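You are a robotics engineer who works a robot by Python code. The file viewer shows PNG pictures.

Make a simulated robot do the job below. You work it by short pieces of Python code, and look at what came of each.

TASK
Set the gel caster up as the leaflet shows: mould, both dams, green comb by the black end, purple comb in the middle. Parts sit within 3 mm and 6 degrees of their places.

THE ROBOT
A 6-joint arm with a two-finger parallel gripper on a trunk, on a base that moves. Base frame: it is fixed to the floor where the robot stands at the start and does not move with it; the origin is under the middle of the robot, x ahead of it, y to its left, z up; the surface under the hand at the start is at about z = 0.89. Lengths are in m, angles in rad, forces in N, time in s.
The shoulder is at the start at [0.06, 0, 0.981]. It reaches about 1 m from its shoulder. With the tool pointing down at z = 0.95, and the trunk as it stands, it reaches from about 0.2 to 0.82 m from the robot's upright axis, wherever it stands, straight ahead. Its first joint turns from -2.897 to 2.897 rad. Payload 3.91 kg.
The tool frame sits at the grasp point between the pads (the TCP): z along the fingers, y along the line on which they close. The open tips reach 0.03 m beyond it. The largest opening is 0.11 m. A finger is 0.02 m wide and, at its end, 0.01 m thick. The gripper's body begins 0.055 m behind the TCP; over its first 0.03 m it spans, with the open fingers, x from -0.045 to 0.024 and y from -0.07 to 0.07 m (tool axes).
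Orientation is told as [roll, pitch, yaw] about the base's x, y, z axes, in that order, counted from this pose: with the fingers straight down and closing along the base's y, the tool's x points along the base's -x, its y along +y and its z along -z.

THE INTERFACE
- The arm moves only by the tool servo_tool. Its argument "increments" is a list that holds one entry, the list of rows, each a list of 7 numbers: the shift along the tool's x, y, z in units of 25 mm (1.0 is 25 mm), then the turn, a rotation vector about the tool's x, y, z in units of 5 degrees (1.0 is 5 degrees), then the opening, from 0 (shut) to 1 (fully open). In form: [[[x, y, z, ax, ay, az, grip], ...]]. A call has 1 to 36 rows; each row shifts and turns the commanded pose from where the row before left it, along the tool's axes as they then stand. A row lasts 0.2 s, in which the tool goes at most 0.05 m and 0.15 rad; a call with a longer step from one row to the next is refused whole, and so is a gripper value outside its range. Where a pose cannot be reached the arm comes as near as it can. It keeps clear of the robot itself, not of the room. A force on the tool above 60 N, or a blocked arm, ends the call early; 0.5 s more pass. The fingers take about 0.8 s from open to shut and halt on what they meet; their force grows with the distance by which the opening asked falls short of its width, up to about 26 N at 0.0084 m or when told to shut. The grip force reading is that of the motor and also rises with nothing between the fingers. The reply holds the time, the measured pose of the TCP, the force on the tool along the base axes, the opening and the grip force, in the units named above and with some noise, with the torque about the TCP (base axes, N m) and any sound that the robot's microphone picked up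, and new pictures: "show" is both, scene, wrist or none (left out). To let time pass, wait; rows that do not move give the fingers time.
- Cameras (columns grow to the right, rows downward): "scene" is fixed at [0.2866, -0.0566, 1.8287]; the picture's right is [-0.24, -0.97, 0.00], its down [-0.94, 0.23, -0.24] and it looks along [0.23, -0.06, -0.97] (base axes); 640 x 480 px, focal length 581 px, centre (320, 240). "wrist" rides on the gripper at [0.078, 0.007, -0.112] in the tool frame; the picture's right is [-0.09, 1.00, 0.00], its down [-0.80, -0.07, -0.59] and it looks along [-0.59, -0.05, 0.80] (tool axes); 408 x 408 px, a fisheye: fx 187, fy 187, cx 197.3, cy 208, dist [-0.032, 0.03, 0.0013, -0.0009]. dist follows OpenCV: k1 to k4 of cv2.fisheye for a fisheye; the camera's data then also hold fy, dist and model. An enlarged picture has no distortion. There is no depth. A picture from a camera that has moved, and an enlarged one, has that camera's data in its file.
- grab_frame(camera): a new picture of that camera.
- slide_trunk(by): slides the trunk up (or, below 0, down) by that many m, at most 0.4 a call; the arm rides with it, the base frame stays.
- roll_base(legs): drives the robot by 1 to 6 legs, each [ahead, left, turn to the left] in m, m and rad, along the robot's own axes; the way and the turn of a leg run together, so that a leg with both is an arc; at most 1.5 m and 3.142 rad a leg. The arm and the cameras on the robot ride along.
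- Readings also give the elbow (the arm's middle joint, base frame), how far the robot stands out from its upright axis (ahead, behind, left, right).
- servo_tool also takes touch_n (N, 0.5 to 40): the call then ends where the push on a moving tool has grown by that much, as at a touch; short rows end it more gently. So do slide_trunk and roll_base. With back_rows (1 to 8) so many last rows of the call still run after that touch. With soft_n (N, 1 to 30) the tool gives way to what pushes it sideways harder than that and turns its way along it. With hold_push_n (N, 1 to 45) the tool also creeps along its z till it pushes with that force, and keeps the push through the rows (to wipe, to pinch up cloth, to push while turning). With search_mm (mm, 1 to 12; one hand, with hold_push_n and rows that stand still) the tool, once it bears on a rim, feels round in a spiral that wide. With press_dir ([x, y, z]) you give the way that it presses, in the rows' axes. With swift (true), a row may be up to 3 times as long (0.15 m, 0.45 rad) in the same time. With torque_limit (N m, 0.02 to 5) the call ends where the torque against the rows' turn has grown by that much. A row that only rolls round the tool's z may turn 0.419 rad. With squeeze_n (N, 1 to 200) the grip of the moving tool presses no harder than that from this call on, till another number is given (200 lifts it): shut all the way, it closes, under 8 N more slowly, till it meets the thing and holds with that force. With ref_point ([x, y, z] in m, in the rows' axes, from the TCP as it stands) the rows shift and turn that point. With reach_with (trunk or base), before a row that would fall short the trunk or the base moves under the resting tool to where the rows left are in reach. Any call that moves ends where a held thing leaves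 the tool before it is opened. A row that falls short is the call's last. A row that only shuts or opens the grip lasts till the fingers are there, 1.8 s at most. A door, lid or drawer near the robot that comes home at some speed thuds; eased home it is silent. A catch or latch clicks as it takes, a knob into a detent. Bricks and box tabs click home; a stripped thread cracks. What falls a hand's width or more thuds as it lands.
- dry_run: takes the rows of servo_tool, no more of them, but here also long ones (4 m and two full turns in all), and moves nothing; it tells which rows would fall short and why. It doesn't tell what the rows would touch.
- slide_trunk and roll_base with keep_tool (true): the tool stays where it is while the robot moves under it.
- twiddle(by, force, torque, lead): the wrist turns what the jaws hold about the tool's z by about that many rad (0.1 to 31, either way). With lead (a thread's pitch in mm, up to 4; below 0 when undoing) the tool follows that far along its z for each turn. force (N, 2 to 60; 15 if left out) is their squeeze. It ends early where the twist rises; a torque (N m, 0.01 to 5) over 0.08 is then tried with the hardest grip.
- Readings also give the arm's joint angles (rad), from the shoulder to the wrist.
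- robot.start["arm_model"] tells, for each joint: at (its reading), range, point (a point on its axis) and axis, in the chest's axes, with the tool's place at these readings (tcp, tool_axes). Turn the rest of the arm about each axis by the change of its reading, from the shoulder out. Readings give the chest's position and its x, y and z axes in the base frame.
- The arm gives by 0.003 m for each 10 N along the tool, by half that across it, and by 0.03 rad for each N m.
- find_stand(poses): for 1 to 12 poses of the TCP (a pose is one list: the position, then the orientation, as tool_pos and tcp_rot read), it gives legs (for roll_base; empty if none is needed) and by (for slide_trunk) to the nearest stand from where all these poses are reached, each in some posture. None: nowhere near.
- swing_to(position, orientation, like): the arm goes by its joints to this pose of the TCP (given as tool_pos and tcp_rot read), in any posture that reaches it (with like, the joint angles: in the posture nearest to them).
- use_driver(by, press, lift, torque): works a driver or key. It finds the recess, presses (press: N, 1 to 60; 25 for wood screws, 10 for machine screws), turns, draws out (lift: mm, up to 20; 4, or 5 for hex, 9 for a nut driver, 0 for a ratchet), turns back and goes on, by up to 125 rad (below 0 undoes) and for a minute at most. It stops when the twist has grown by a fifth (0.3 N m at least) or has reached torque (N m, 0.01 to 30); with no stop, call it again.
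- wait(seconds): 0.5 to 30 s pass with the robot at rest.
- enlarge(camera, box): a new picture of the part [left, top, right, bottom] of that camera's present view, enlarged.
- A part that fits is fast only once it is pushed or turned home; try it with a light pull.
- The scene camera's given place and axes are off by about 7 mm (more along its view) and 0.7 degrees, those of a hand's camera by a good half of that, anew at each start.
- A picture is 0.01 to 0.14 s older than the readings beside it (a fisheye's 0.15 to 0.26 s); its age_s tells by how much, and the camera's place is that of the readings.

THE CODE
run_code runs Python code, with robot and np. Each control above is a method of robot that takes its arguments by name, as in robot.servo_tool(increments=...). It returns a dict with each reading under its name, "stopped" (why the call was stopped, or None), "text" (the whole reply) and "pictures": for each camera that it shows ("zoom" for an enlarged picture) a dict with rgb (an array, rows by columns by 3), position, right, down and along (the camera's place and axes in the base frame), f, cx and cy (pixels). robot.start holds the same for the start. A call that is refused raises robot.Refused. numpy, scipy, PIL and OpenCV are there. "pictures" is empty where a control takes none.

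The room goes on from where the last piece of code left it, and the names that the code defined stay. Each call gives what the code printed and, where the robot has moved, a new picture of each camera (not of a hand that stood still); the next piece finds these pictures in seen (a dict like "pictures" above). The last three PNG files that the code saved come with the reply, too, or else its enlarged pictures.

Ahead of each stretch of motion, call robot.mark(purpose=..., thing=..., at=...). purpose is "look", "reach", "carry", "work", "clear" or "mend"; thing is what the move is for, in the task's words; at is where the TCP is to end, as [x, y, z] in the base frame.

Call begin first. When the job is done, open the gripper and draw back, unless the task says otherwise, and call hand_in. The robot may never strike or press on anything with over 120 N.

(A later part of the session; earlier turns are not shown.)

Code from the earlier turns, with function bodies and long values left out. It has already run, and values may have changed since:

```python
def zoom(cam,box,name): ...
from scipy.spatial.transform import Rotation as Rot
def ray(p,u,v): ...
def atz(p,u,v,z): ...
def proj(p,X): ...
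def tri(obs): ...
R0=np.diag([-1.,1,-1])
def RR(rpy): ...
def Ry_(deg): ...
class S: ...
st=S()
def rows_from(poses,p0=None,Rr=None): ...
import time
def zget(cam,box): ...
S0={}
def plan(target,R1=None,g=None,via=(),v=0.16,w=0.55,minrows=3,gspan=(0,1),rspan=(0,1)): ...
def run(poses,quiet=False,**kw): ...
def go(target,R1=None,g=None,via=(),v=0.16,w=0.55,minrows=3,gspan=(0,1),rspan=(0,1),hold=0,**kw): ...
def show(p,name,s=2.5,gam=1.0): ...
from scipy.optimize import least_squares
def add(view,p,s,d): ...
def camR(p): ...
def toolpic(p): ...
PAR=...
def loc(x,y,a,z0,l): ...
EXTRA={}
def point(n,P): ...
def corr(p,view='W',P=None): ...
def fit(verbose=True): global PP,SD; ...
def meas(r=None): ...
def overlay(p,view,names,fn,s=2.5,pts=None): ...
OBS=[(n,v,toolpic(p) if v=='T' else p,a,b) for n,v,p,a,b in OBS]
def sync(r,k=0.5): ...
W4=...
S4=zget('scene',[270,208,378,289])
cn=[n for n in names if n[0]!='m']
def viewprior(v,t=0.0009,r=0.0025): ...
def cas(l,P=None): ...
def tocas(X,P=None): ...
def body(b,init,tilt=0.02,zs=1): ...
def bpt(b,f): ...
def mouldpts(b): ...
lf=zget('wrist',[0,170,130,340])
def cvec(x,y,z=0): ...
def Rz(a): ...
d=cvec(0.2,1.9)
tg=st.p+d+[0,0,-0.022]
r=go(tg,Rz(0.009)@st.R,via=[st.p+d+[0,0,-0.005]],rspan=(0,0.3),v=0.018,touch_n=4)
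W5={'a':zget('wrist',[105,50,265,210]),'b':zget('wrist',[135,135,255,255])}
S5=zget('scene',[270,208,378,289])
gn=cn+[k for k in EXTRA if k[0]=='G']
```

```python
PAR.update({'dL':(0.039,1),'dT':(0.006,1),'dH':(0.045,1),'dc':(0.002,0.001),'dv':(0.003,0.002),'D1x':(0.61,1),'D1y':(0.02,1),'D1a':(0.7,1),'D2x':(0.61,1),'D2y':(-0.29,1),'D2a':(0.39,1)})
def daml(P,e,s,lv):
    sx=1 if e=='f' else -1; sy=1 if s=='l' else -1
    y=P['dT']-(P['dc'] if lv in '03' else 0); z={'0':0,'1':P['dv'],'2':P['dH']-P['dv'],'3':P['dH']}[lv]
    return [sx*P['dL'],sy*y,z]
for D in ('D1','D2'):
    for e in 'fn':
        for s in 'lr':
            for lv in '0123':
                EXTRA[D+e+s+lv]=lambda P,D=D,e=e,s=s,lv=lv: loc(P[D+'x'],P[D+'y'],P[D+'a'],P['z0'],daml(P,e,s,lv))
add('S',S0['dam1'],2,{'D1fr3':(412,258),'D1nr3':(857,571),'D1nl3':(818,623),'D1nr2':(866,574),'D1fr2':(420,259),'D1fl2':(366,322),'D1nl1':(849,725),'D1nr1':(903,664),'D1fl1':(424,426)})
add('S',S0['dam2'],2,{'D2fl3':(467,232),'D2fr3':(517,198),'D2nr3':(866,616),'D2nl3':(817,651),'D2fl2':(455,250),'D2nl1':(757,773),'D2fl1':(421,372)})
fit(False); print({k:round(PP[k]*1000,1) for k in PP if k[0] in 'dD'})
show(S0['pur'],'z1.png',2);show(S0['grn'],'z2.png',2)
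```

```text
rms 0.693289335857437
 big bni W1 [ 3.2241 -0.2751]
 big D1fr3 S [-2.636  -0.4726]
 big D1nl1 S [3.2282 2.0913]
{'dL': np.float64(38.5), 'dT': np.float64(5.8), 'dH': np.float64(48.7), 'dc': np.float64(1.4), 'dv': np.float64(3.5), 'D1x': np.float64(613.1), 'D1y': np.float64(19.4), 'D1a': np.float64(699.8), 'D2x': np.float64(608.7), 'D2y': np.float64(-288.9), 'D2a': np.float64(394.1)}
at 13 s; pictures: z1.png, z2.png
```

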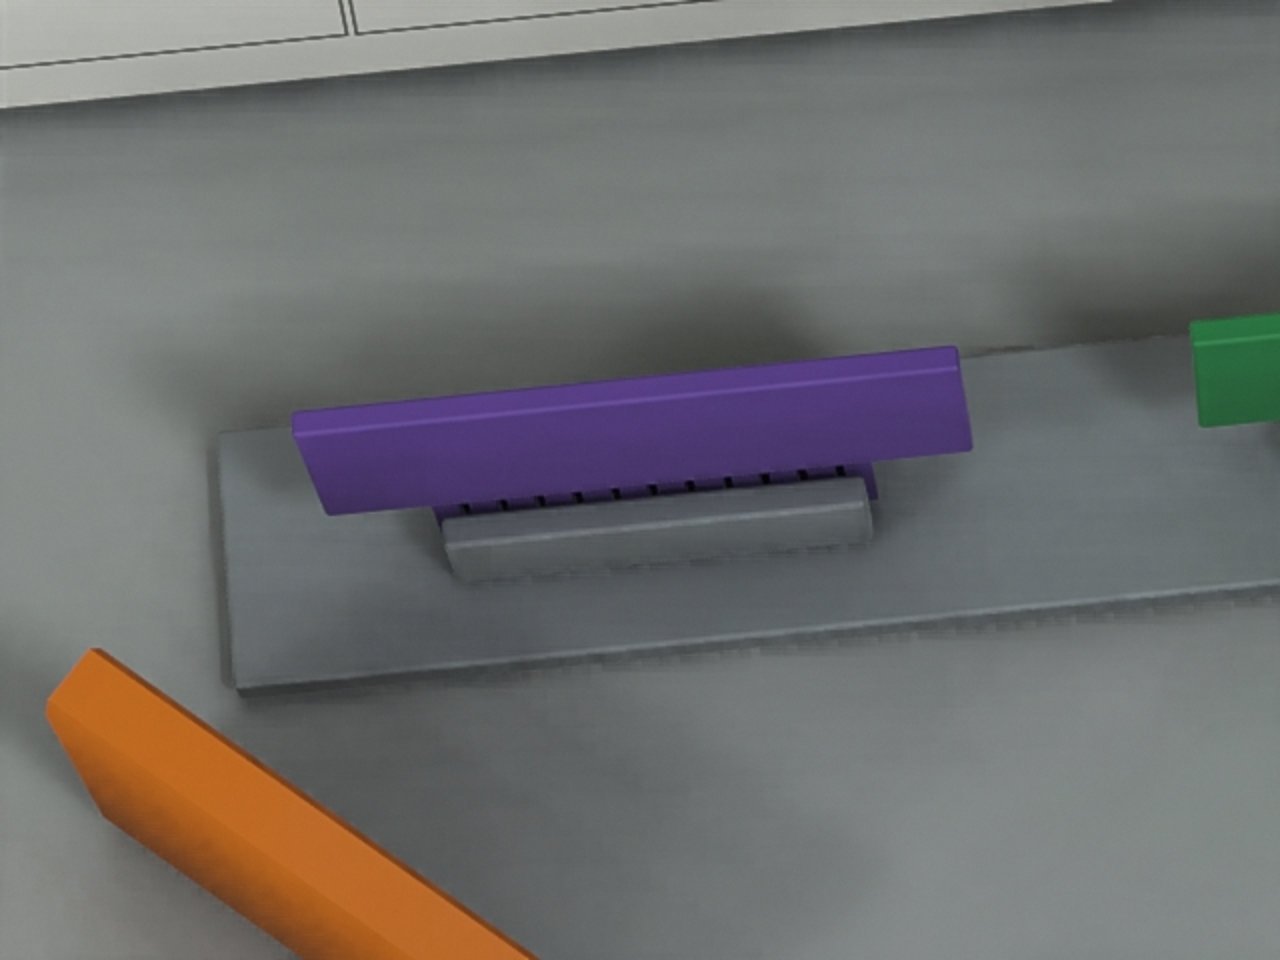

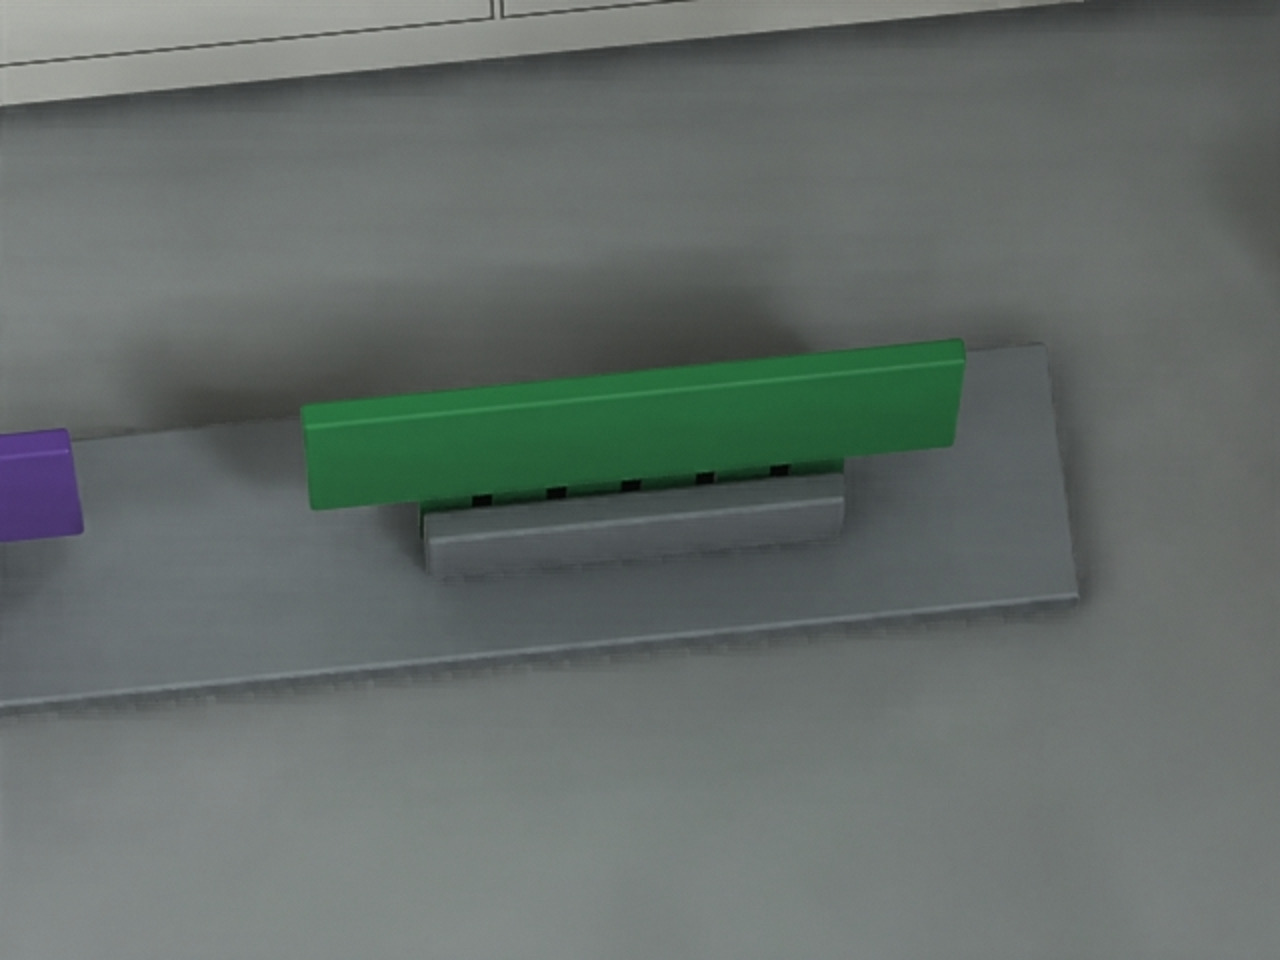

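```python
robot.mark(purpose='clear',thing='mould',at=[float(st.p[0]),float(st.p[1]),0.985])
q=st.p+cvec(0.1,-0.5)
r=run([(q,st.R,0.0),(q,st.R,0.0),(q,st.R,0.85)])
sync(r,0.3)
D1=np.array([PP['D1x'],PP['D1y'],0.949])
robot.mark(purpose='reach',thing='first dam',at=list(map(float,D1)))
r=go([D1[0],D1[1],0.982],Ry_(np.degrees(PP['D1a'])),g=0.36,via=[st.p+[0.001,0.001,0.03],[0.52,-0.05,1.0],[0.59,0.002,1.0]],rspan=(0.17,0.95),gspan=(0.25,0.9),v=0.12)
meas(r)
```

```text
t 13.8 stop None pos [ 0.4852 -0.0743  0.9466] err mm [-1.7346  0.2423 -1.4   ] rpy deg [ 0.   -0.06 82.05] F [1.2, 0.7, 0.0] T [0.02, -0.03, -0.03] w 0.0937 gf 0.1
   mean force: [0.01, -0.05, 1.44]
cam-derived TCP [ 0.4848 -0.0744  0.9456] rpy deg [-0.08 -0.1  82.03] err mm [-2.2  0.2 -2.4]
t 16.9 stop None pos [0.6127 0.0195 0.9808] err mm [-0.4214  0.0854 -1.2   ] rpy deg [ 0.    0.52 40.05] F [-0.5, -0.9, -0.4] T [-0.01, 0.02, 0.01] w 0.0397 gf 0.0
cam-derived TCP [0.6136 0.0182 0.982 ] rpy deg [-0.18  0.32 39.96] err mm [ 0.5 -1.2  0. ]
at 17 s; pictures: scene, wrist
```

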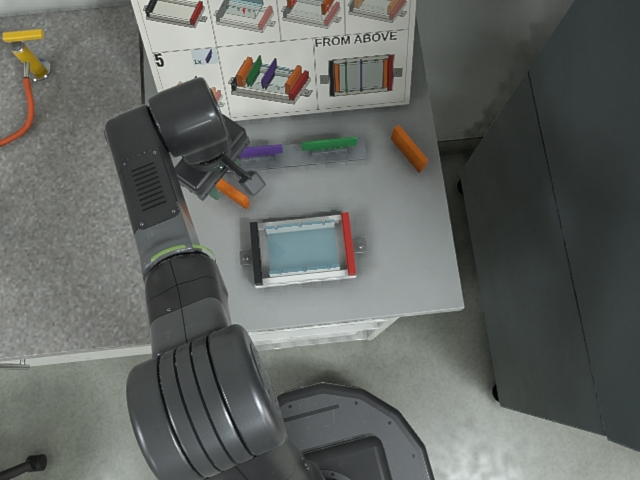

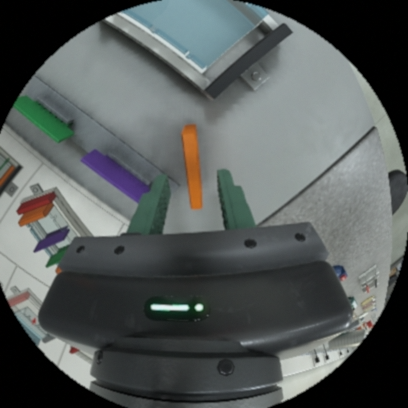

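```python
W6={'dam':zget('wrist',[143,116,243,216]),'pur':zget('wrist',[72,130,162,220]),'grn':zget('wrist',[8,80,88,160]),'blk':zget('wrist',[195,10,295,110])}
S6={'blk':zget('scene',[240,210,348,291]),'red':zget('scene',[258,208,366,289])}
dn=[k for k in EXTRA if k[:2]=='D1']
overlay(W6['dam'],'W6',dn,'z1.png'); overlay(S6['red'],'S',[k for k in gn if k[-1] in 'oi'],'z2.png',2); show(W6['pur'],'z3.png')
```

```text
z1.png {'D1fl0': (603, 739), 'D1fl1': (614, 751), 'D1fl2': (623, 929), 'D1fl3': (611, 948), 'D1fr0': (539, 745), 'D1fr1': (528, 758), 'D1fr2': (522, 936), 'D1fr3': (533, 954), 'D1nl0': (548, 121), 'D1nl1': (561, 126), 'D1nl2': (560, 213), 'D1nl3': (543, 224), 'D1nr0': (469, 129), 'D1nr1': (454, 137), 'D1nr2': (429, 226), 'D1nr3': (442, 234)}
z2.png {'bni': (36, 887), 'rfi': (1000, 55), 'rfo': (1075, 48), 'rni': (1086, 776), 'rno': (1164, 768), 'Gbfo': (79, 215), 'Gbfi': (83, 252), 'Grfo': (898, 132), 'Grfi': (903, 168), 'Gbno': (130, 789), 'Gbni': (127, 751), 'Grno': (965, 701), 'Grni': (960, 664)}
at 17 s; pictures: z1.png, z2.png, z3.png
```

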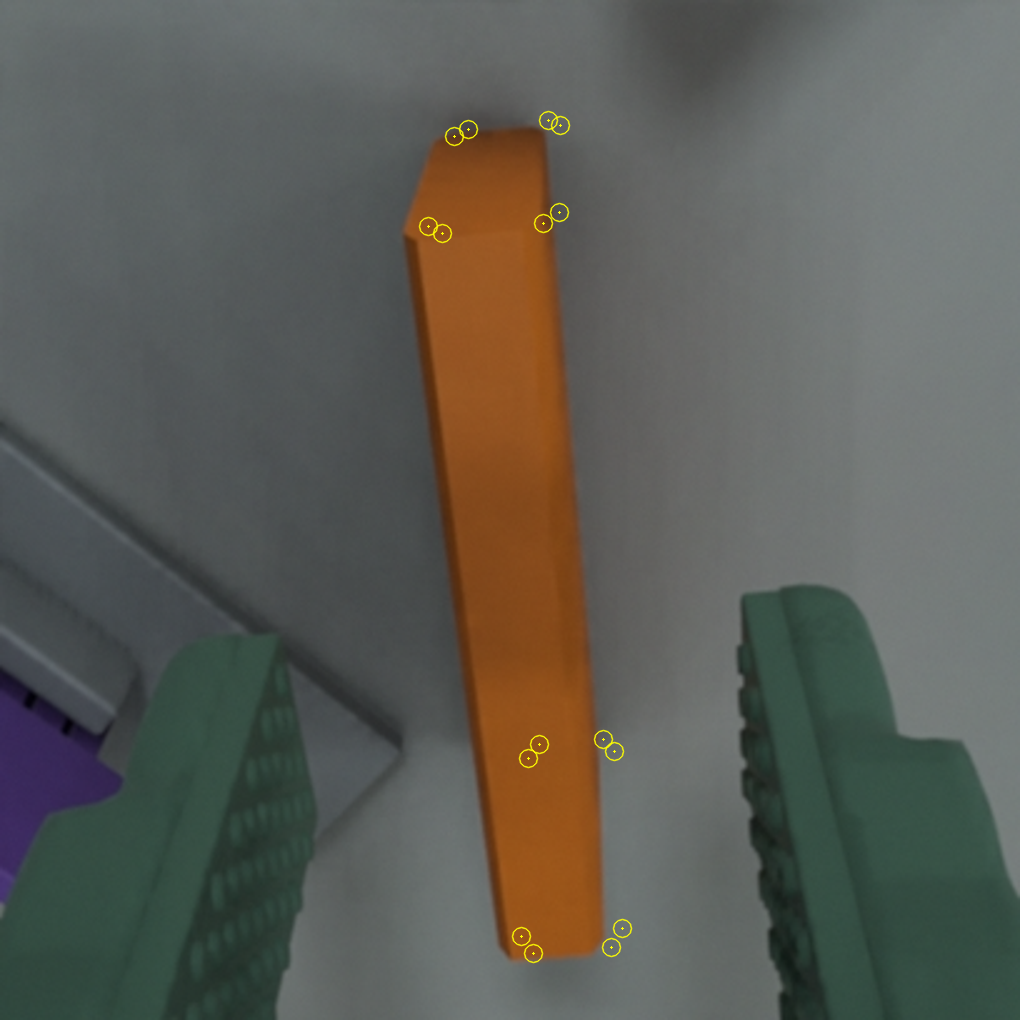

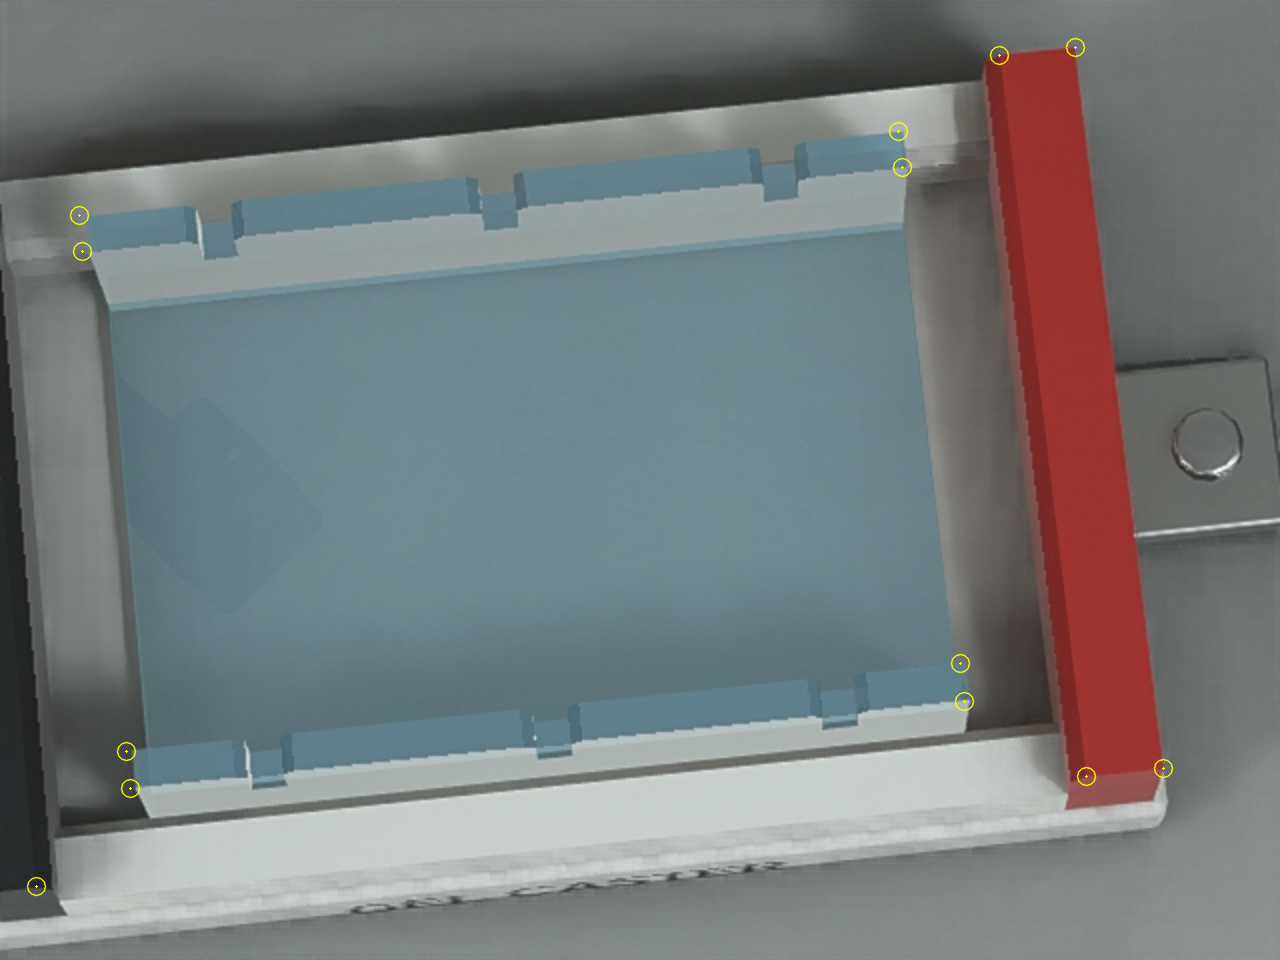

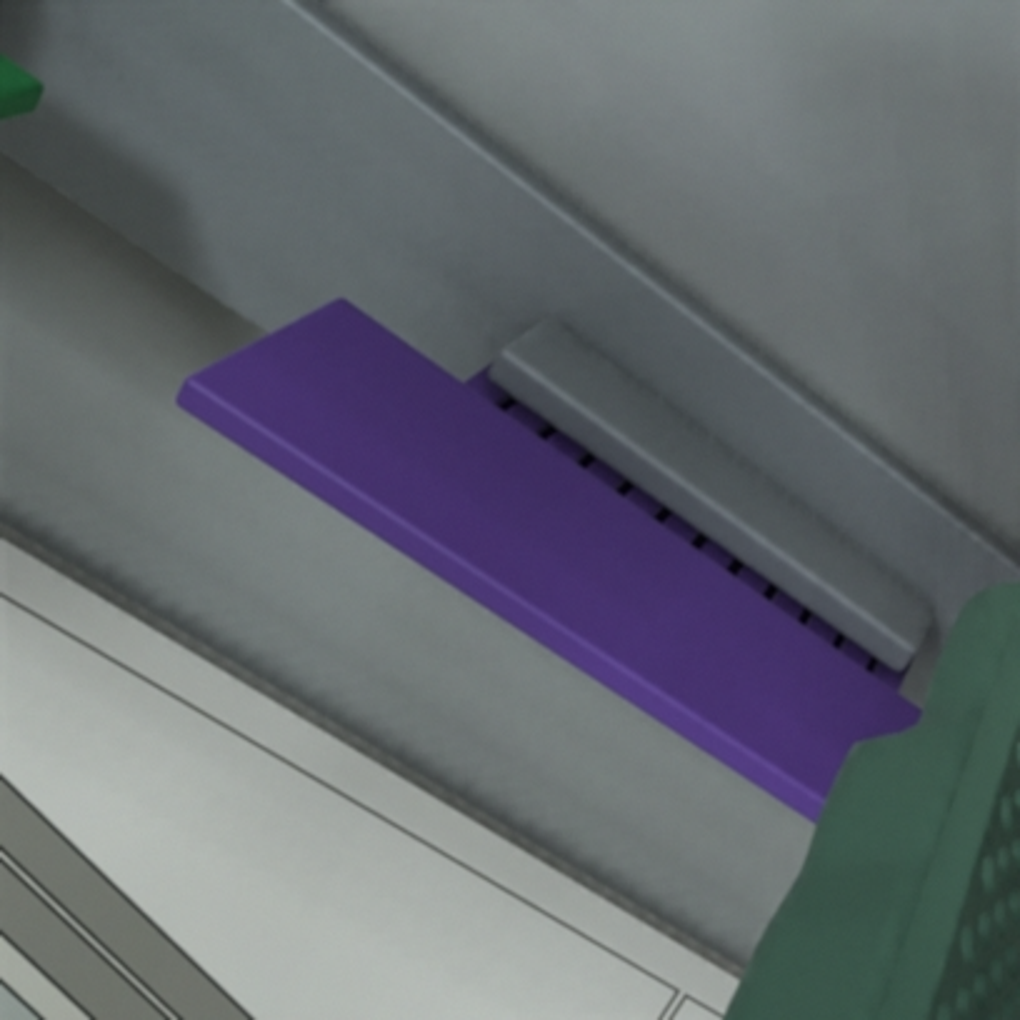

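```python
viewprior('W6')
OBS=[o for o in OBS if not (o[1]=='S' and o[0] in('D1fr3','D1nl1'))]
add('W6',W6['dam'],2.5,{'D1nr2':(403,232),'D1nr3':(417,239),'D1nl3':(523,229),'D1fr3':(513,959),'D1fr2':(500,943),'D1fl3':(594,954),'D1nr1':(433,144),'D1nl1':(544,133)})
add('T',toolpic(W6['dam']),2.5,{'g+-':(281,633),'g++':(741,594)})
EXTRA['g+-']=lambda P:np.array([P['fx']+P['fw'],-P['gy'],P['fz']]);EXTRA['g++']=lambda P:np.array([P['fx']+P['fw'],P['gy'],P['fz']]);PAR['gy']=(0.0199,0.0004)
PAR.update({'kL':(0.045,1),'kT':(0.002,0.001),'kH':(0.055,1),'kB':(0.025,1),'KPx':(0.66,1),'KPy':(-0.04,1),'KPa':(1.4,1),'KGx':(0.64,1),'KGy':(-0.16,1),'KGa':(1.4,1),'KPt':(0,0.02),'KGt':(0,0.02)})
# comb: e = f (+y end) / n (-y end); s = l (toward robot) / r (far); level t / b
for K in ('KP','KG'):
    for e in 'fn':
        for s in 'lr':
            for lv in 'tb':
                EXTRA[K+e+s+lv]=lambda P,K=K,e=e,s=s,lv=lv: loc(P[K+'x'],P[K+'y'],P[K+'a'],P['z0'],[(1 if e=='f' else -1)*P['kL'],(1 if s=='l' else -1)*P['kT']+(0 if lv=='t' else P[K+'t']*0.03),P['kH'] if lv=='t' else P['kB']])
add('S',S0['pur'],2,{'KPfrt':(292,412),'KPnrt':(957,345),'KPflb':(327,516),'KPnlb':(973,450),'KPflt':(294,437),'KPnlt':(959,371)})
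add('S',S0['grn'],2,{'KGfrt':(301,405),'KGnrt':(963,338),'KGflb':(310,510),'KGnlb':(953,445),'KGflt':(303,430),'KGnlt':(966,363)})
add('W6',W6['pur'],2.5,{'KPnrt':(174,403),'KPnlt':(188,378),'KPnlb':(342,296),'KPflb':(924,714)})
add('W4',W4['comb'],2.5,{'KGnrt':(156,568),'KGnlb':(321,582),'KGflb':(543,897),'KGfrt':(469,932)})
add('W4',W4['comb2'],2.5,{'KGflb':(469,209),'KGfrt':(280,299),'KPnrt':(441,484),'KPnlb':(591,380)})
body('M',[0,0,0.012,0],tilt=0.002,zs=0.0005); mouldpts('M')
add('S',S6['red'],2,{'Mbfo':(86,216),'Mbfi':(90,252),'Mrfo':(902,132),'Mrfi':(906,168),'Mbno':(136,788),'Mbni':(132,751),'Mrno':(969,701),'Mrni':(965,663)})
for k in PAR:
    if PAR[k][1]>=1 and k in PP: PAR[k]=(PP[k],1)
t=time.time();fit();print(time.time()-t)
sc=corr(S6['red'],'S')
for q in [(184,207),(243,201),(466,178),(525,172),(748,148),(806,143),(235,778),(294,772),(523,748),(582,741),(812,717),(870,711)]:
    print(q,(tocas(atz(sc,q[0]/2,q[1]/2,PP['z0']+0.044))*1000).round(1))
def truetool(p,view):
    q=corr(p,view); t=corr(toolpic(p),'T'); R=camR(q)@camR(t).T; return q['position']-R@t['position'],R
tp,tR=truetool(W6['dam'],'W6'); print(tp,Rot.from_matrix(tR@R0).as_euler('xyz',degrees=True),st.p)
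```

```text
rms 2.7159132891598943
 big bni W1 [ 3.2854 -0.2554]
 big mflb S [0.1232 2.2662]
 big D1fl2 S [0.1759 2.3838]
 big KPflb W6 [40.565  27.1612]
z0 887.3±1.2; cx 486.8±0.5; cy -76.2±0.5; ca -141.0±1.8; cw 49.9±0.1; cl 79.9±0.2; cli 69.6±0.2; ch 35.9±0.4; cb 12.3±0.4; clb 68.0±0.2; tw 11.6±0.1; tl 103.6±0.3; th 3.5±0.4; mx 476.8±0.6; my -243.3±0.7; ma -185.2±1.9; ml 55.0±0.2; mw 39.0±0.1; mwi 33.9±0.1; mh 31.7±0.3; fw 9.6±0.1; fx -0.0±0.3; fz 29.8±0.7; fy 55.0±0.3; St0 1.2±1.3; Sr0 -2.1±1.9; Wt0 3.9±0.3; Wr0 11.9±1.5; St1 9.5±1.8; Sr1 -2.5±1.3; Wt1 1.7±0.5; Wr1 -3.8±1.7; St2 7.2±2.3; Sr2 4.0±1.8; Wt2 6.5±0.9; Wr2 3.9±1.3; W1_t0 0.4±0.6; W1_r0 -0.4±1.6; W1_t1 -1.1±0.6; W1_r1 -0.3±1.8; W1_t2 0.0±0.5; W1_r2 -1.2±1.2; W0_t0 0.3±0.8; W0_r0 -3.2±1.9; W0_t1 -0.1±0.8; W0_r1 -0.3±1.9; W0_t2 0.8±0.9; W0_r2 -1.7±1.5; W2_t0 -0.1±0.6; W2_r0 0.3±1.6; W2_t1 0.6±0.7; W2_r1 0.3±1.8; W2_t2 0.4±0.5; W2_r2 -0.1±1.2; W4_t0 0.0±0.5; W4_r0 -1.3±1.8; W4_t1 -0.2±0.5; W4_r1 2.4±1.9; W4_t2 0.7±0.5; W4_r2 0.1±1.2; mf 3.5±0.5; Hx -0.3±0.1; Hy -1.8±0.1; Hz 33.6±0.5; Hr0 2.9±3.4; Hr1 7.0±3.6; Hr2 -8.7±1.4; Gx -0.3±0.2; Gy 0.8±0.2; Gz 12.3±0.6; Gr0 7.8±5.7; Gr1 -12.1±5.2; Gr2 1.5±2.4; W5_t0 0.1±0.5; W5_r0 0.6±2.1; W5_t1 -0.1±0.5; W5_r1 -2.1±2.4; W5_t2 -1.2±0.5; W5_r2 0.4±1.5; dL 38.5±0.1; dT 5.9±0.1; dH 48.4±0.4; dc 1.4±0.1; dv 3.4±0.2; D1x 613.5±0.7; D1y 19.1±0.6; D1a 698.7±2.3; D2x 608.8±0.8; D2y -289.4±0.8; D2a 392.8±2.7; W6_t0 -0.7±0.6; W6_r0 1.9±2.0; W6_t1 0.8±0.6; W6_r1 2.5±2.2; W6_t2 -0.8±0.6; W6_r2 2.4±1.6; gy 20.3±0.2; kL 45.7±0.1; kT 1.8±0.1; kH 50.5±0.6; kB 21.1±0.7; KPx 663.7±0.8; KPy -38.8±0.6; KPa 1430.4±2.4; KGx 646.3±0.8; KGy -161.4±0.6; KGa 1429.8±2.4; KPt -3.8±6.7; KGt -11.9±7.2; Mx -0.6±0.2; My -0.0±0.1; Mz 11.9±0.5; Mr0 0.2±1.9; Mr1 -0.4±2.0; Mr2 0.0±1.0
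11.182081460952759
(184, 207) [38.2 41.7 44. ]
(243, 201) [38.2 33.8 44. ]
(466, 178) [38.2  3.8 44. ]
(525, 172) [38.2 -4.1 44. ]
(748, 148) [ 38.3 -34.1  44. ]
(806, 143) [ 38.2 -41.9  44. ]
(235, 778) [-39.7  41.8  44. ]
(294, 772) [-39.7  34.   44. ]
(523, 748) [-39.7   3.9  44. ]
(582, 741) [-39.6  -3.9  44. ]
(812, 717) [-39.7 -34.2  44. ]
(870, 711) [-39.7 -41.9  44. ]
[0.6126 0.0194 0.9812] [-0.0085  0.3617 40.1014] [0.6131 0.0194 0.982 ]
at 17 s; pictures: none, as the robot has not moved
```

```python
OBS=[o for o in OBS if not (o[1]=='W6' and o[0]=='KPflb')]
st.p=tp.copy(); st.R=RR(np.radians([0,0.2,40.1]))
D1=np.array([PP['D1x'],PP['D1y'],0.9482])
robot.mark(purpose='reach',thing='first dam',at=list(map(float,D1)))
r=go(D1,Ry_(np.degrees(PP['D1a'])),g=0.22,v=0.055); meas(r)
r=run([(st.p,st.R,0.0)],squeeze_n=18); meas(r)
W7={'dam':zget('wrist',[130,115,255,240])}
overlay(W7['dam'],'W7',dn,'z1.png')
```

```text
t 18.1 stop None pos [0.6135 0.0188 0.9497] err mm [-0.0151 -0.3109  1.5   ] rpy deg [ 0.    0.   40.05] F [-0.5, 1.3, 0.1] T [-0.03, -0.01, -0.02] w 0.0237 gf 0.0
cam-derived TCP [0.615  0.0187 0.9496] rpy deg [-0.05 -0.2  39.98] err mm [ 1.5 -0.4  1.4]
t 19.0 stop None pos [0.6141 0.0182 0.9482] err mm [ 0.5849 -0.9109  0.    ] rpy deg [ 0.11  0.11 40.05] F [-0.3, -0.1, -1.5] T [0.04, 0.01, 0.01] w 0.0114 gf 16.9
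   mean force: [-0.1, 0.15, 0.1]
cam-derived TCP [0.6141 0.0184 0.9477] rpy deg [ 0.11  0.03 40.05] err mm [ 0.6 -0.7 -0.5]
z1.png {'D1fl0': (589, 716), 'D1fl1': (599, 727), 'D1fl2': (609, 914), 'D1fl3': (599, 933), 'D1fr0': (531, 720), 'D1fr1': (521, 733), 'D1fr2': (515, 921), 'D1fr3': (526, 938), 'D1nl0': (539, 172), 'D1nl1': (552, 177), 'D1nl2': (552, 278), 'D1nl3': (536, 290), 'D1nr0': (464, 180), 'D1nr1': (451, 187), 'D1nr2': (423, 290), 'D1nr3': (436, 300)}
at 19 s; pictures: scene, wrist, z1.png
```

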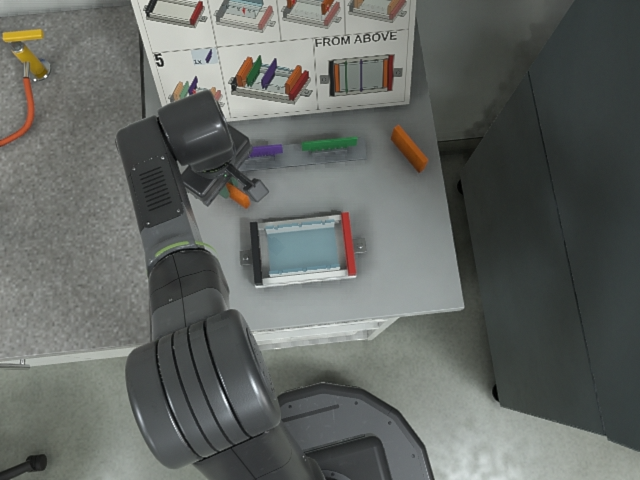

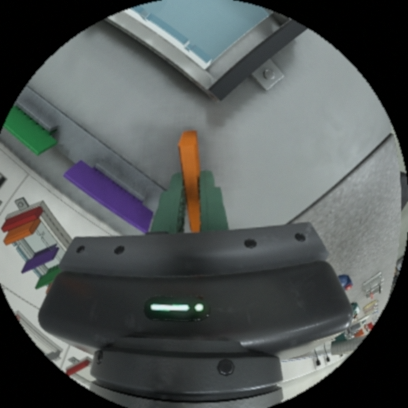

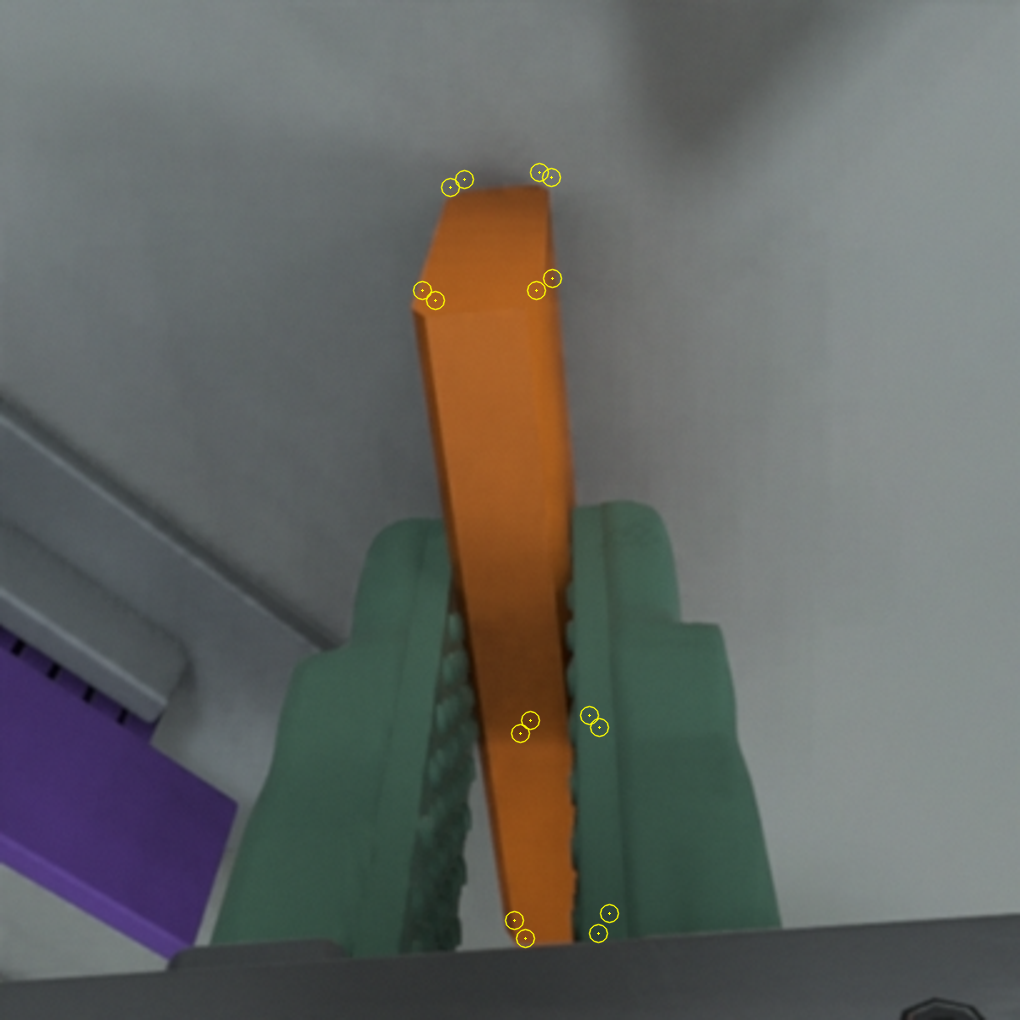

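```python
cyaw=np.degrees(PP['ca'])
tg=cas([-0.0014,0.0615,0]); tg[2]=0.9985
robot.mark(purpose='carry',thing='first dam',at=[float(tg[0]),float(tg[1]),0.960])
r=go(tg,Ry_(cyaw),via=[st.p+[-0.003,-0.001,0.03],[0.58,0.011,1.008],[0.52,-0.008,1.012]],rspan=(0.15,0.92),v=0.10); meas(r)
W8={'a':zget('wrist',[120,100,260,240]),'red':zget('wrist',[45,100,165,220])}
S8=zget('scene',[222,215,330,296])
def dampts(b):
    for e in 'fn':
        for s in 'lr':
            for lv in '0123': EXTRA[b+e+s+lv]=bpt(b,lambda P,e=e,s=s,lv=lv:daml(P,e,s,lv))
    PP.update({k:PAR[k][0] for k in PAR if k not in PP}); return [b+e+s+lv for e in 'fn' for s in 'lr' for lv in '123']
body('A',[0,0.0615,0.05,0]); an=dampts('A'); mn=[k for k in EXTRA if k[0]=='M' and k[-1] in 'oi']
overlay(W8['a'],'W8',cn+mn+an,'z1.png',3);overlay(W8['red'],'W8',cn+mn,'z2.png');overlay(S8,'S',an,'z3.png',2)
```

```text
t 22.2 stop None pos [ 0.4957 -0.0154  0.9983] err mm [ 1.6209 -0.2437 -0.2   ] rpy deg [ 0.   -0.06 -7.91] F [-0.1, -0.4, -0.6] T [-0.01, -0.01, 0.02] w 0.0114 gf 16.8
cam-derived TCP [ 0.4966 -0.016   0.9985] rpy deg [-0.06 -0.01 -8.11] err mm [ 2.5 -0.8 -0. ]
z1.png {'bfi': (744, 908), 'bfo': (807, 903), 'bni': (688, 211), 'bnib': (675, 189), 'bno': (774, 202), 'bnob': (765, 180), 'tbf': (929, 588), 'tbn': (930, 442), 'Mbfo': (645, 880), 'Mbfi': (641, 852), 'Mbno': (574, 330), 'Mbni': (580, 375), 'Afl1': (728, 910), 'Afl2': (737, 1098), 'Afl3': (726, 1118), 'Afr1': (648, 916), 'Afr2': (640, 1105), 'Afr3': (652, 1123), 'Anl1': (678, 347), 'Anl2': (676, 446), 'Anl3': (659, 458), 'Anr1': (575, 357), 'Anr2': (544, 459), 'Anr3': (557, 468)}
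z2.png {'rfi': (653, 894), 'rfo': (613, 898), 'rni': (420, 451), 'rnib': (506, 426), 'rno': (366, 456), 'rnob': (449, 432), 'trf': (517, 705), 'trn': (467, 614), 'Mrfo': (678, 869), 'Mrfi': (669, 851), 'Mrno': (502, 513), 'Mrni': (516, 542)}
z3.png {'Afl1': (411, 124), 'Afl2': (375, 38), 'Afl3': (384, 29), 'Afr1': (500, 114), 'Afr2': (468, 28), 'Afr3': (454, 22), 'Anl1': (459, 693), 'Anl2': (424, 633), 'Anl3': (433, 626), 'Anr1': (550, 684), 'Anr2': (519, 623), 'Anr3': (505, 619)}
at 22 s; pictures: scene, wrist, z1.png, z2.png, z3.png
```

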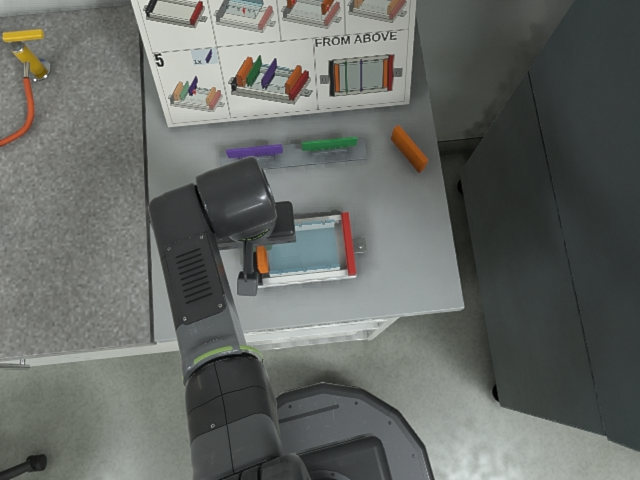

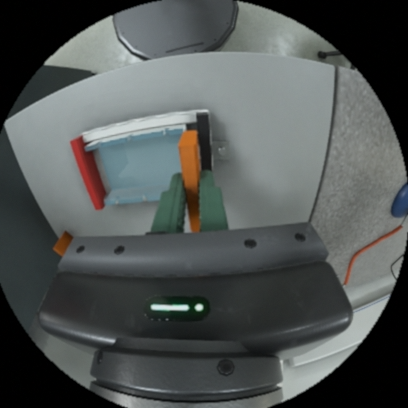

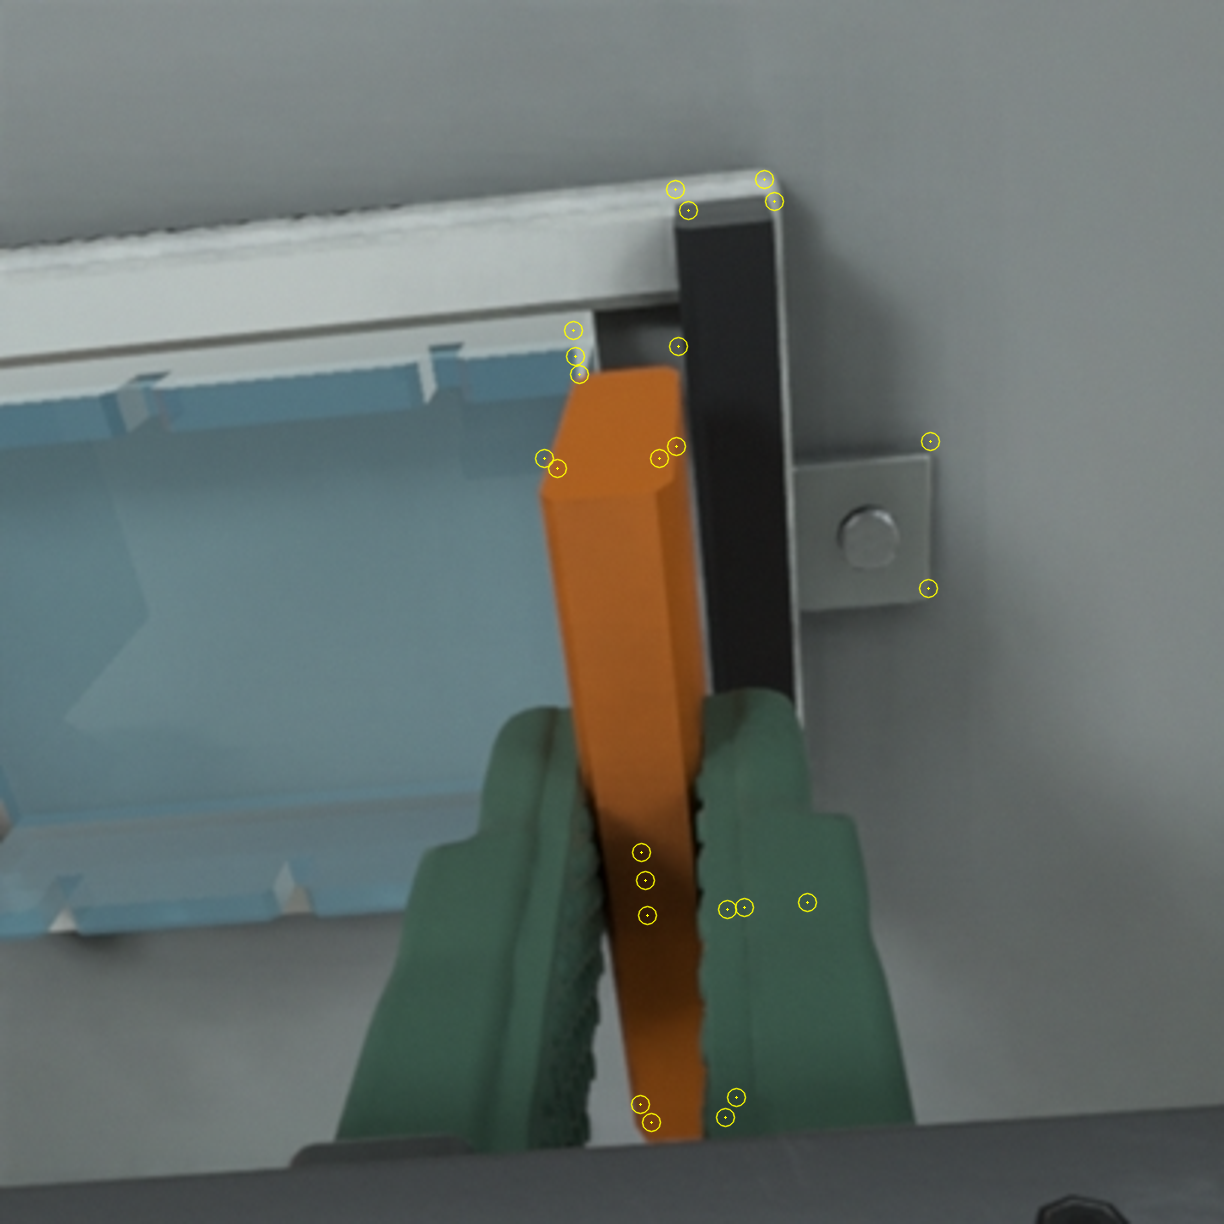

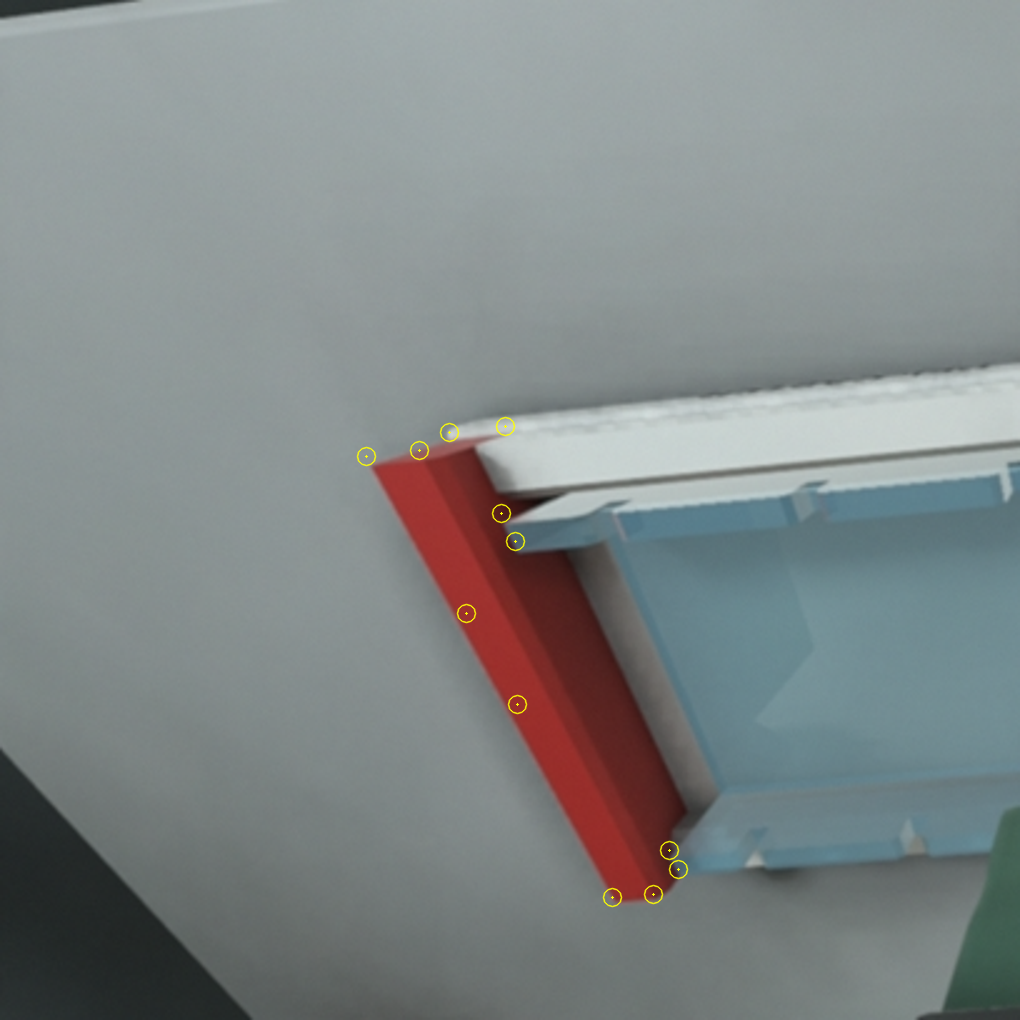

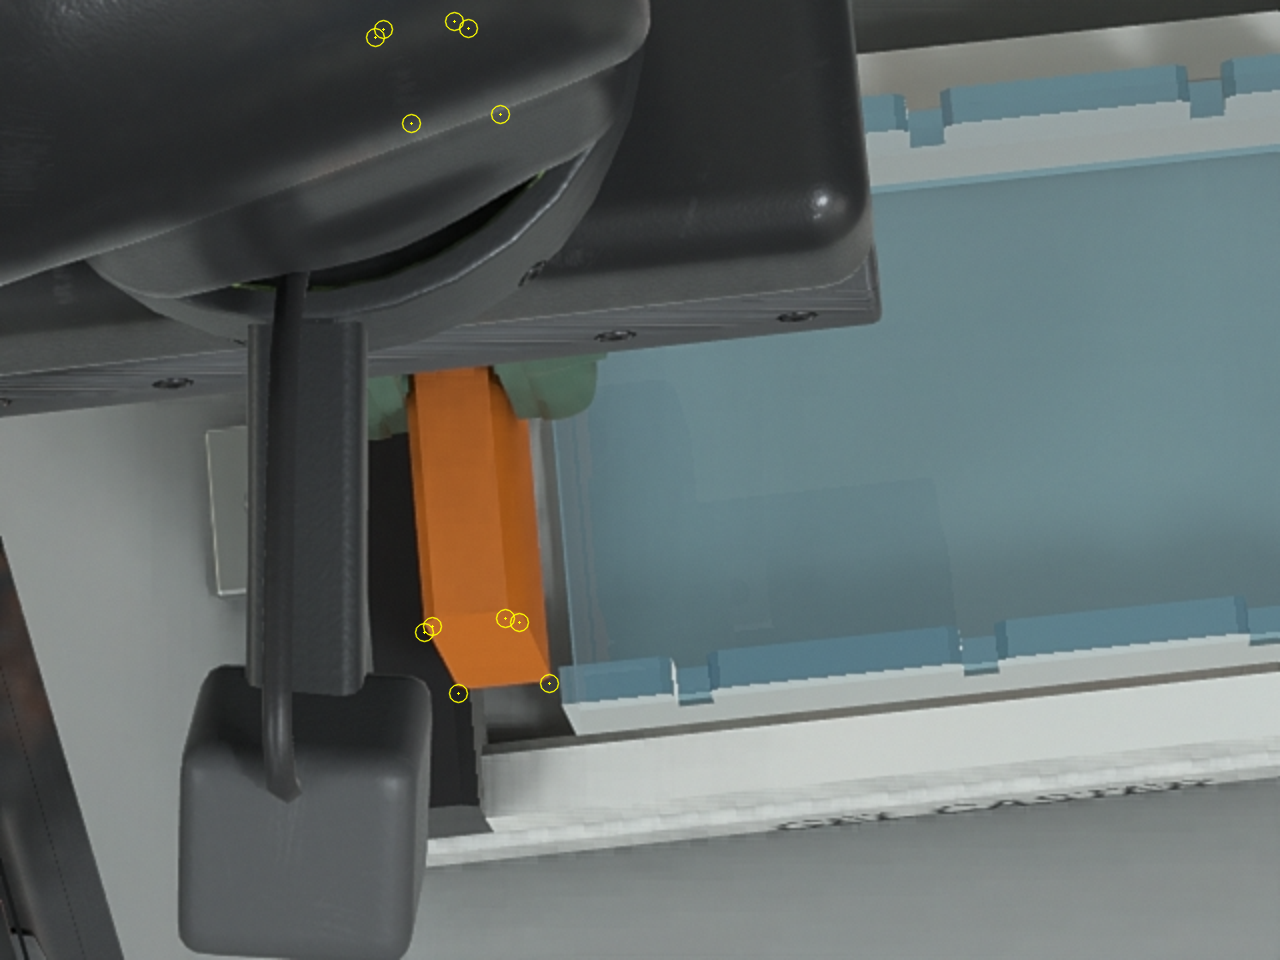

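```python
def fitl(b,view,i0):
    for k in PAR: PP.setdefault(k,PAR[k][0])
    K=[bb+k for bb in b for k in ['x','y','z','r0','r1','r2']]+([f'{view}_{a}{i}' for a in 'tr' for i in range(3)] if view else [])
    x0=np.array([PAR[k][0] for k in K],float); sg=np.array([PAR[k][1] for k in K]); O=OBS[i0:]
    def res(x):
        P=dict(PP);P.update(zip(K,x))
        return np.r_[np.concatenate([(proj(corr(p,v,P),point(n,P))[0]-[a,c])/0.6 for n,v,p,a,c in O]),(x-x0)/sg]
    s=least_squares(res,x0,x_scale=0.001,loss='soft_l1',f_scale=2); PP.update(zip(K,s.x)); sd=np.sqrt(np.diag(np.linalg.inv(s.jac.T@s.jac)))
    e=res(s.x)[:2*len(O)].reshape(-1,2); print('rms',np.sqrt((e**2).mean()),[(o[0],o[1],x) for o,x in zip(O,e) if np.abs(x).max()>2.2])
    print('; '.join(f'{k} {v*1000:.1f}±{d*1000:.1f}' for k,v,d in zip(K,s.x,sd)))
i0=len(OBS); viewprior('W8',0.0012,0.003)
add('W8',W8['a'],3,{'bno':(773,219),'bni':(689,227),'bnob':(764,195),'bnib':(675,204),'tbn':(930,455),'tbf':(929,599),'Mbno':(576,348)})
add('W8',W8['red'],2.5,{'rno':(370,466),'rfo':(615,901),'rfi':(656,898),'rnib':(509,434),'Mrno':(505,523),'Mrni':(520,552)})
add('W8',W8['a'],3,{'Anr2':(540,489),'Anr3':(553,500),'Anl3':(655,492),'Anl2':(673,478),'Anl1':(679,374)})
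add('S',S8,2,{'Anr3':(504,610),'Anl3':(432,618),'Anl2':(423,625),'Anr1':(550,677),'Anl1':(459,685)})
fitl(['A'],'W8',i0)
tp,tR=truetool(W8['a'],'W8'); print(tp,Rot.from_matrix(tR@R0).as_euler('xyz',degrees=True),st.p,tocas(tp))
```

```text
rms 0.6140787795146799 []
Ax 0.6±0.2; Ay 60.8±0.4; Az 52.0±1.1; Ar0 -0.9±3.0; Ar1 -1.9±2.9; Ar2 -11.6±10.1; W8_t0 -1.4±0.3; W8_t1 0.8±0.4; W8_t2 -0.1±0.3; W8_r0 -2.1±1.9; W8_r1 1.6±1.5; W8_r2 0.7±0.9
[ 0.4951 -0.0154  0.9983] [-0.1902  0.0629 -8.0678] [ 0.4941 -0.0152  0.9985] [-0.0004  0.0614  0.111 ]
at 22 s; pictures: none, as the robot has not moved
```

```python
d=cvec(-0.7,0.15); tg=st.p+d+[0,0,-0.0405]
robot.mark(purpose='carry',thing='first dam',at=list(map(float,tg)))
r=go(tg,via=[st.p+d+[0,0,-0.004]],v=0.02,touch_n=5); meas(r)
W9={'a':zget('wrist',[120,100,260,240])}; S9=zget('scene',[222,215,330,296])
body('B',[0,0.0615,0.012,0]); an=dampts('B')
overlay(W9['a'],'W9',cn+mn+an,'z1.png',3);overlay(S9,'S',an+mn,'z3.png',2)
```

```text
t 25.1 stop stopped in row 11: the force on the tool changed by as much as was asked; the commanded pose now lies on the row's line, as far along as the tool got pos [ 0.4945 -0.014   0.9585] err mm [1.0929 0.9093 0.5   ] rpy deg [-0.11 -0.06 -8.02] F [1.2, -1.2, -1.5] T [-0.05, -0.03, 0.01] w 0.0114 gf 16.3
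t: 25.1
tool_pos: [0.4945, -0.014, 0.9585]
tcp_rot: [-0.002, -0.001, -0.14]
wrist_force: [1.2, -1.2, -1.5]
wrist_torque: [-0.05, -0.03, 0.01]
grip_width: 0.0114
grasp_force: 16.3
joint angles: [-0.119, 0.45, 0.0, 1.648, -0.002, 1.04, 0.258]
elbow: [0.2008, 0.018, 1.3885]
joints allow a turn about the tool's z of: [2.618, -3.142]
trunk travel left (down, up): [-0.397, 0.143]
robot x, y, heading: [0.0025, -0.0027, 0.002]
stands out: [0.541, 0.28, 0.28, 0.28]
chest position: [0.0006, -0.0003, 0.9811]
chest axes: [[1.0, 0.0, -0.0009], [0.0, 1.0, 0.0], [0.0009, 0.0, 1.0]]
stopped in row 11: the force on the tool changed by as much as was asked; the commanded pose now lies on the row's line, as far along as the tool got
cam-derived TCP [ 0.4941 -0.0133  0.961 ] rpy deg [-0.02 -0.1  -8.03] err mm [-0.4  0.7  2.5]
z1.png {'bfi': (738, 1071), 'bfo': (811, 1066), 'bni': (669, 295), 'bnib': (656, 259), 'bno': (774, 285), 'bnob': (762, 248), 'tbf': (950, 703), 'tbn': (954, 542), 'Mbfo': (623, 1051), 'Mbfi': (618, 1021), 'Mbno': (530, 440), 'Mbni': (538, 492), 'Bfl1': (713, 924), 'Bfl2': (719, 1113), 'Bfl3': (708, 1133), 'Bfr1': (634, 930), 'Bfr2': (624, 1120), 'Bfr3': (635, 1138), 'Bnl1': (661, 373), 'Bnl2': (655, 479), 'Bnl3': (638, 492), 'Bnr1': (559, 383), 'Bnr2': (525, 492), 'Bnr3': (537, 502)}
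z3.png {'Bfl1': (441, 196), 'Bfl2': (408, 116), 'Bfl3': (416, 108), 'Bfr1': (527, 187), 'Bfr2': (498, 107), 'Bfr3': (484, 101), 'Bnl1': (488, 744), 'Bnl2': (456, 688), 'Bnl3': (464, 682), 'Bnr1': (575, 735), 'Bnr2': (547, 679), 'Bnr3': (534, 675), 'Mbfo': (512, 134), 'Mbfi': (515, 170), 'Mbno': (562, 705), 'Mbni': (559, 667)}
at 25 s; pictures: scene, wrist, z1.png, z3.png
```

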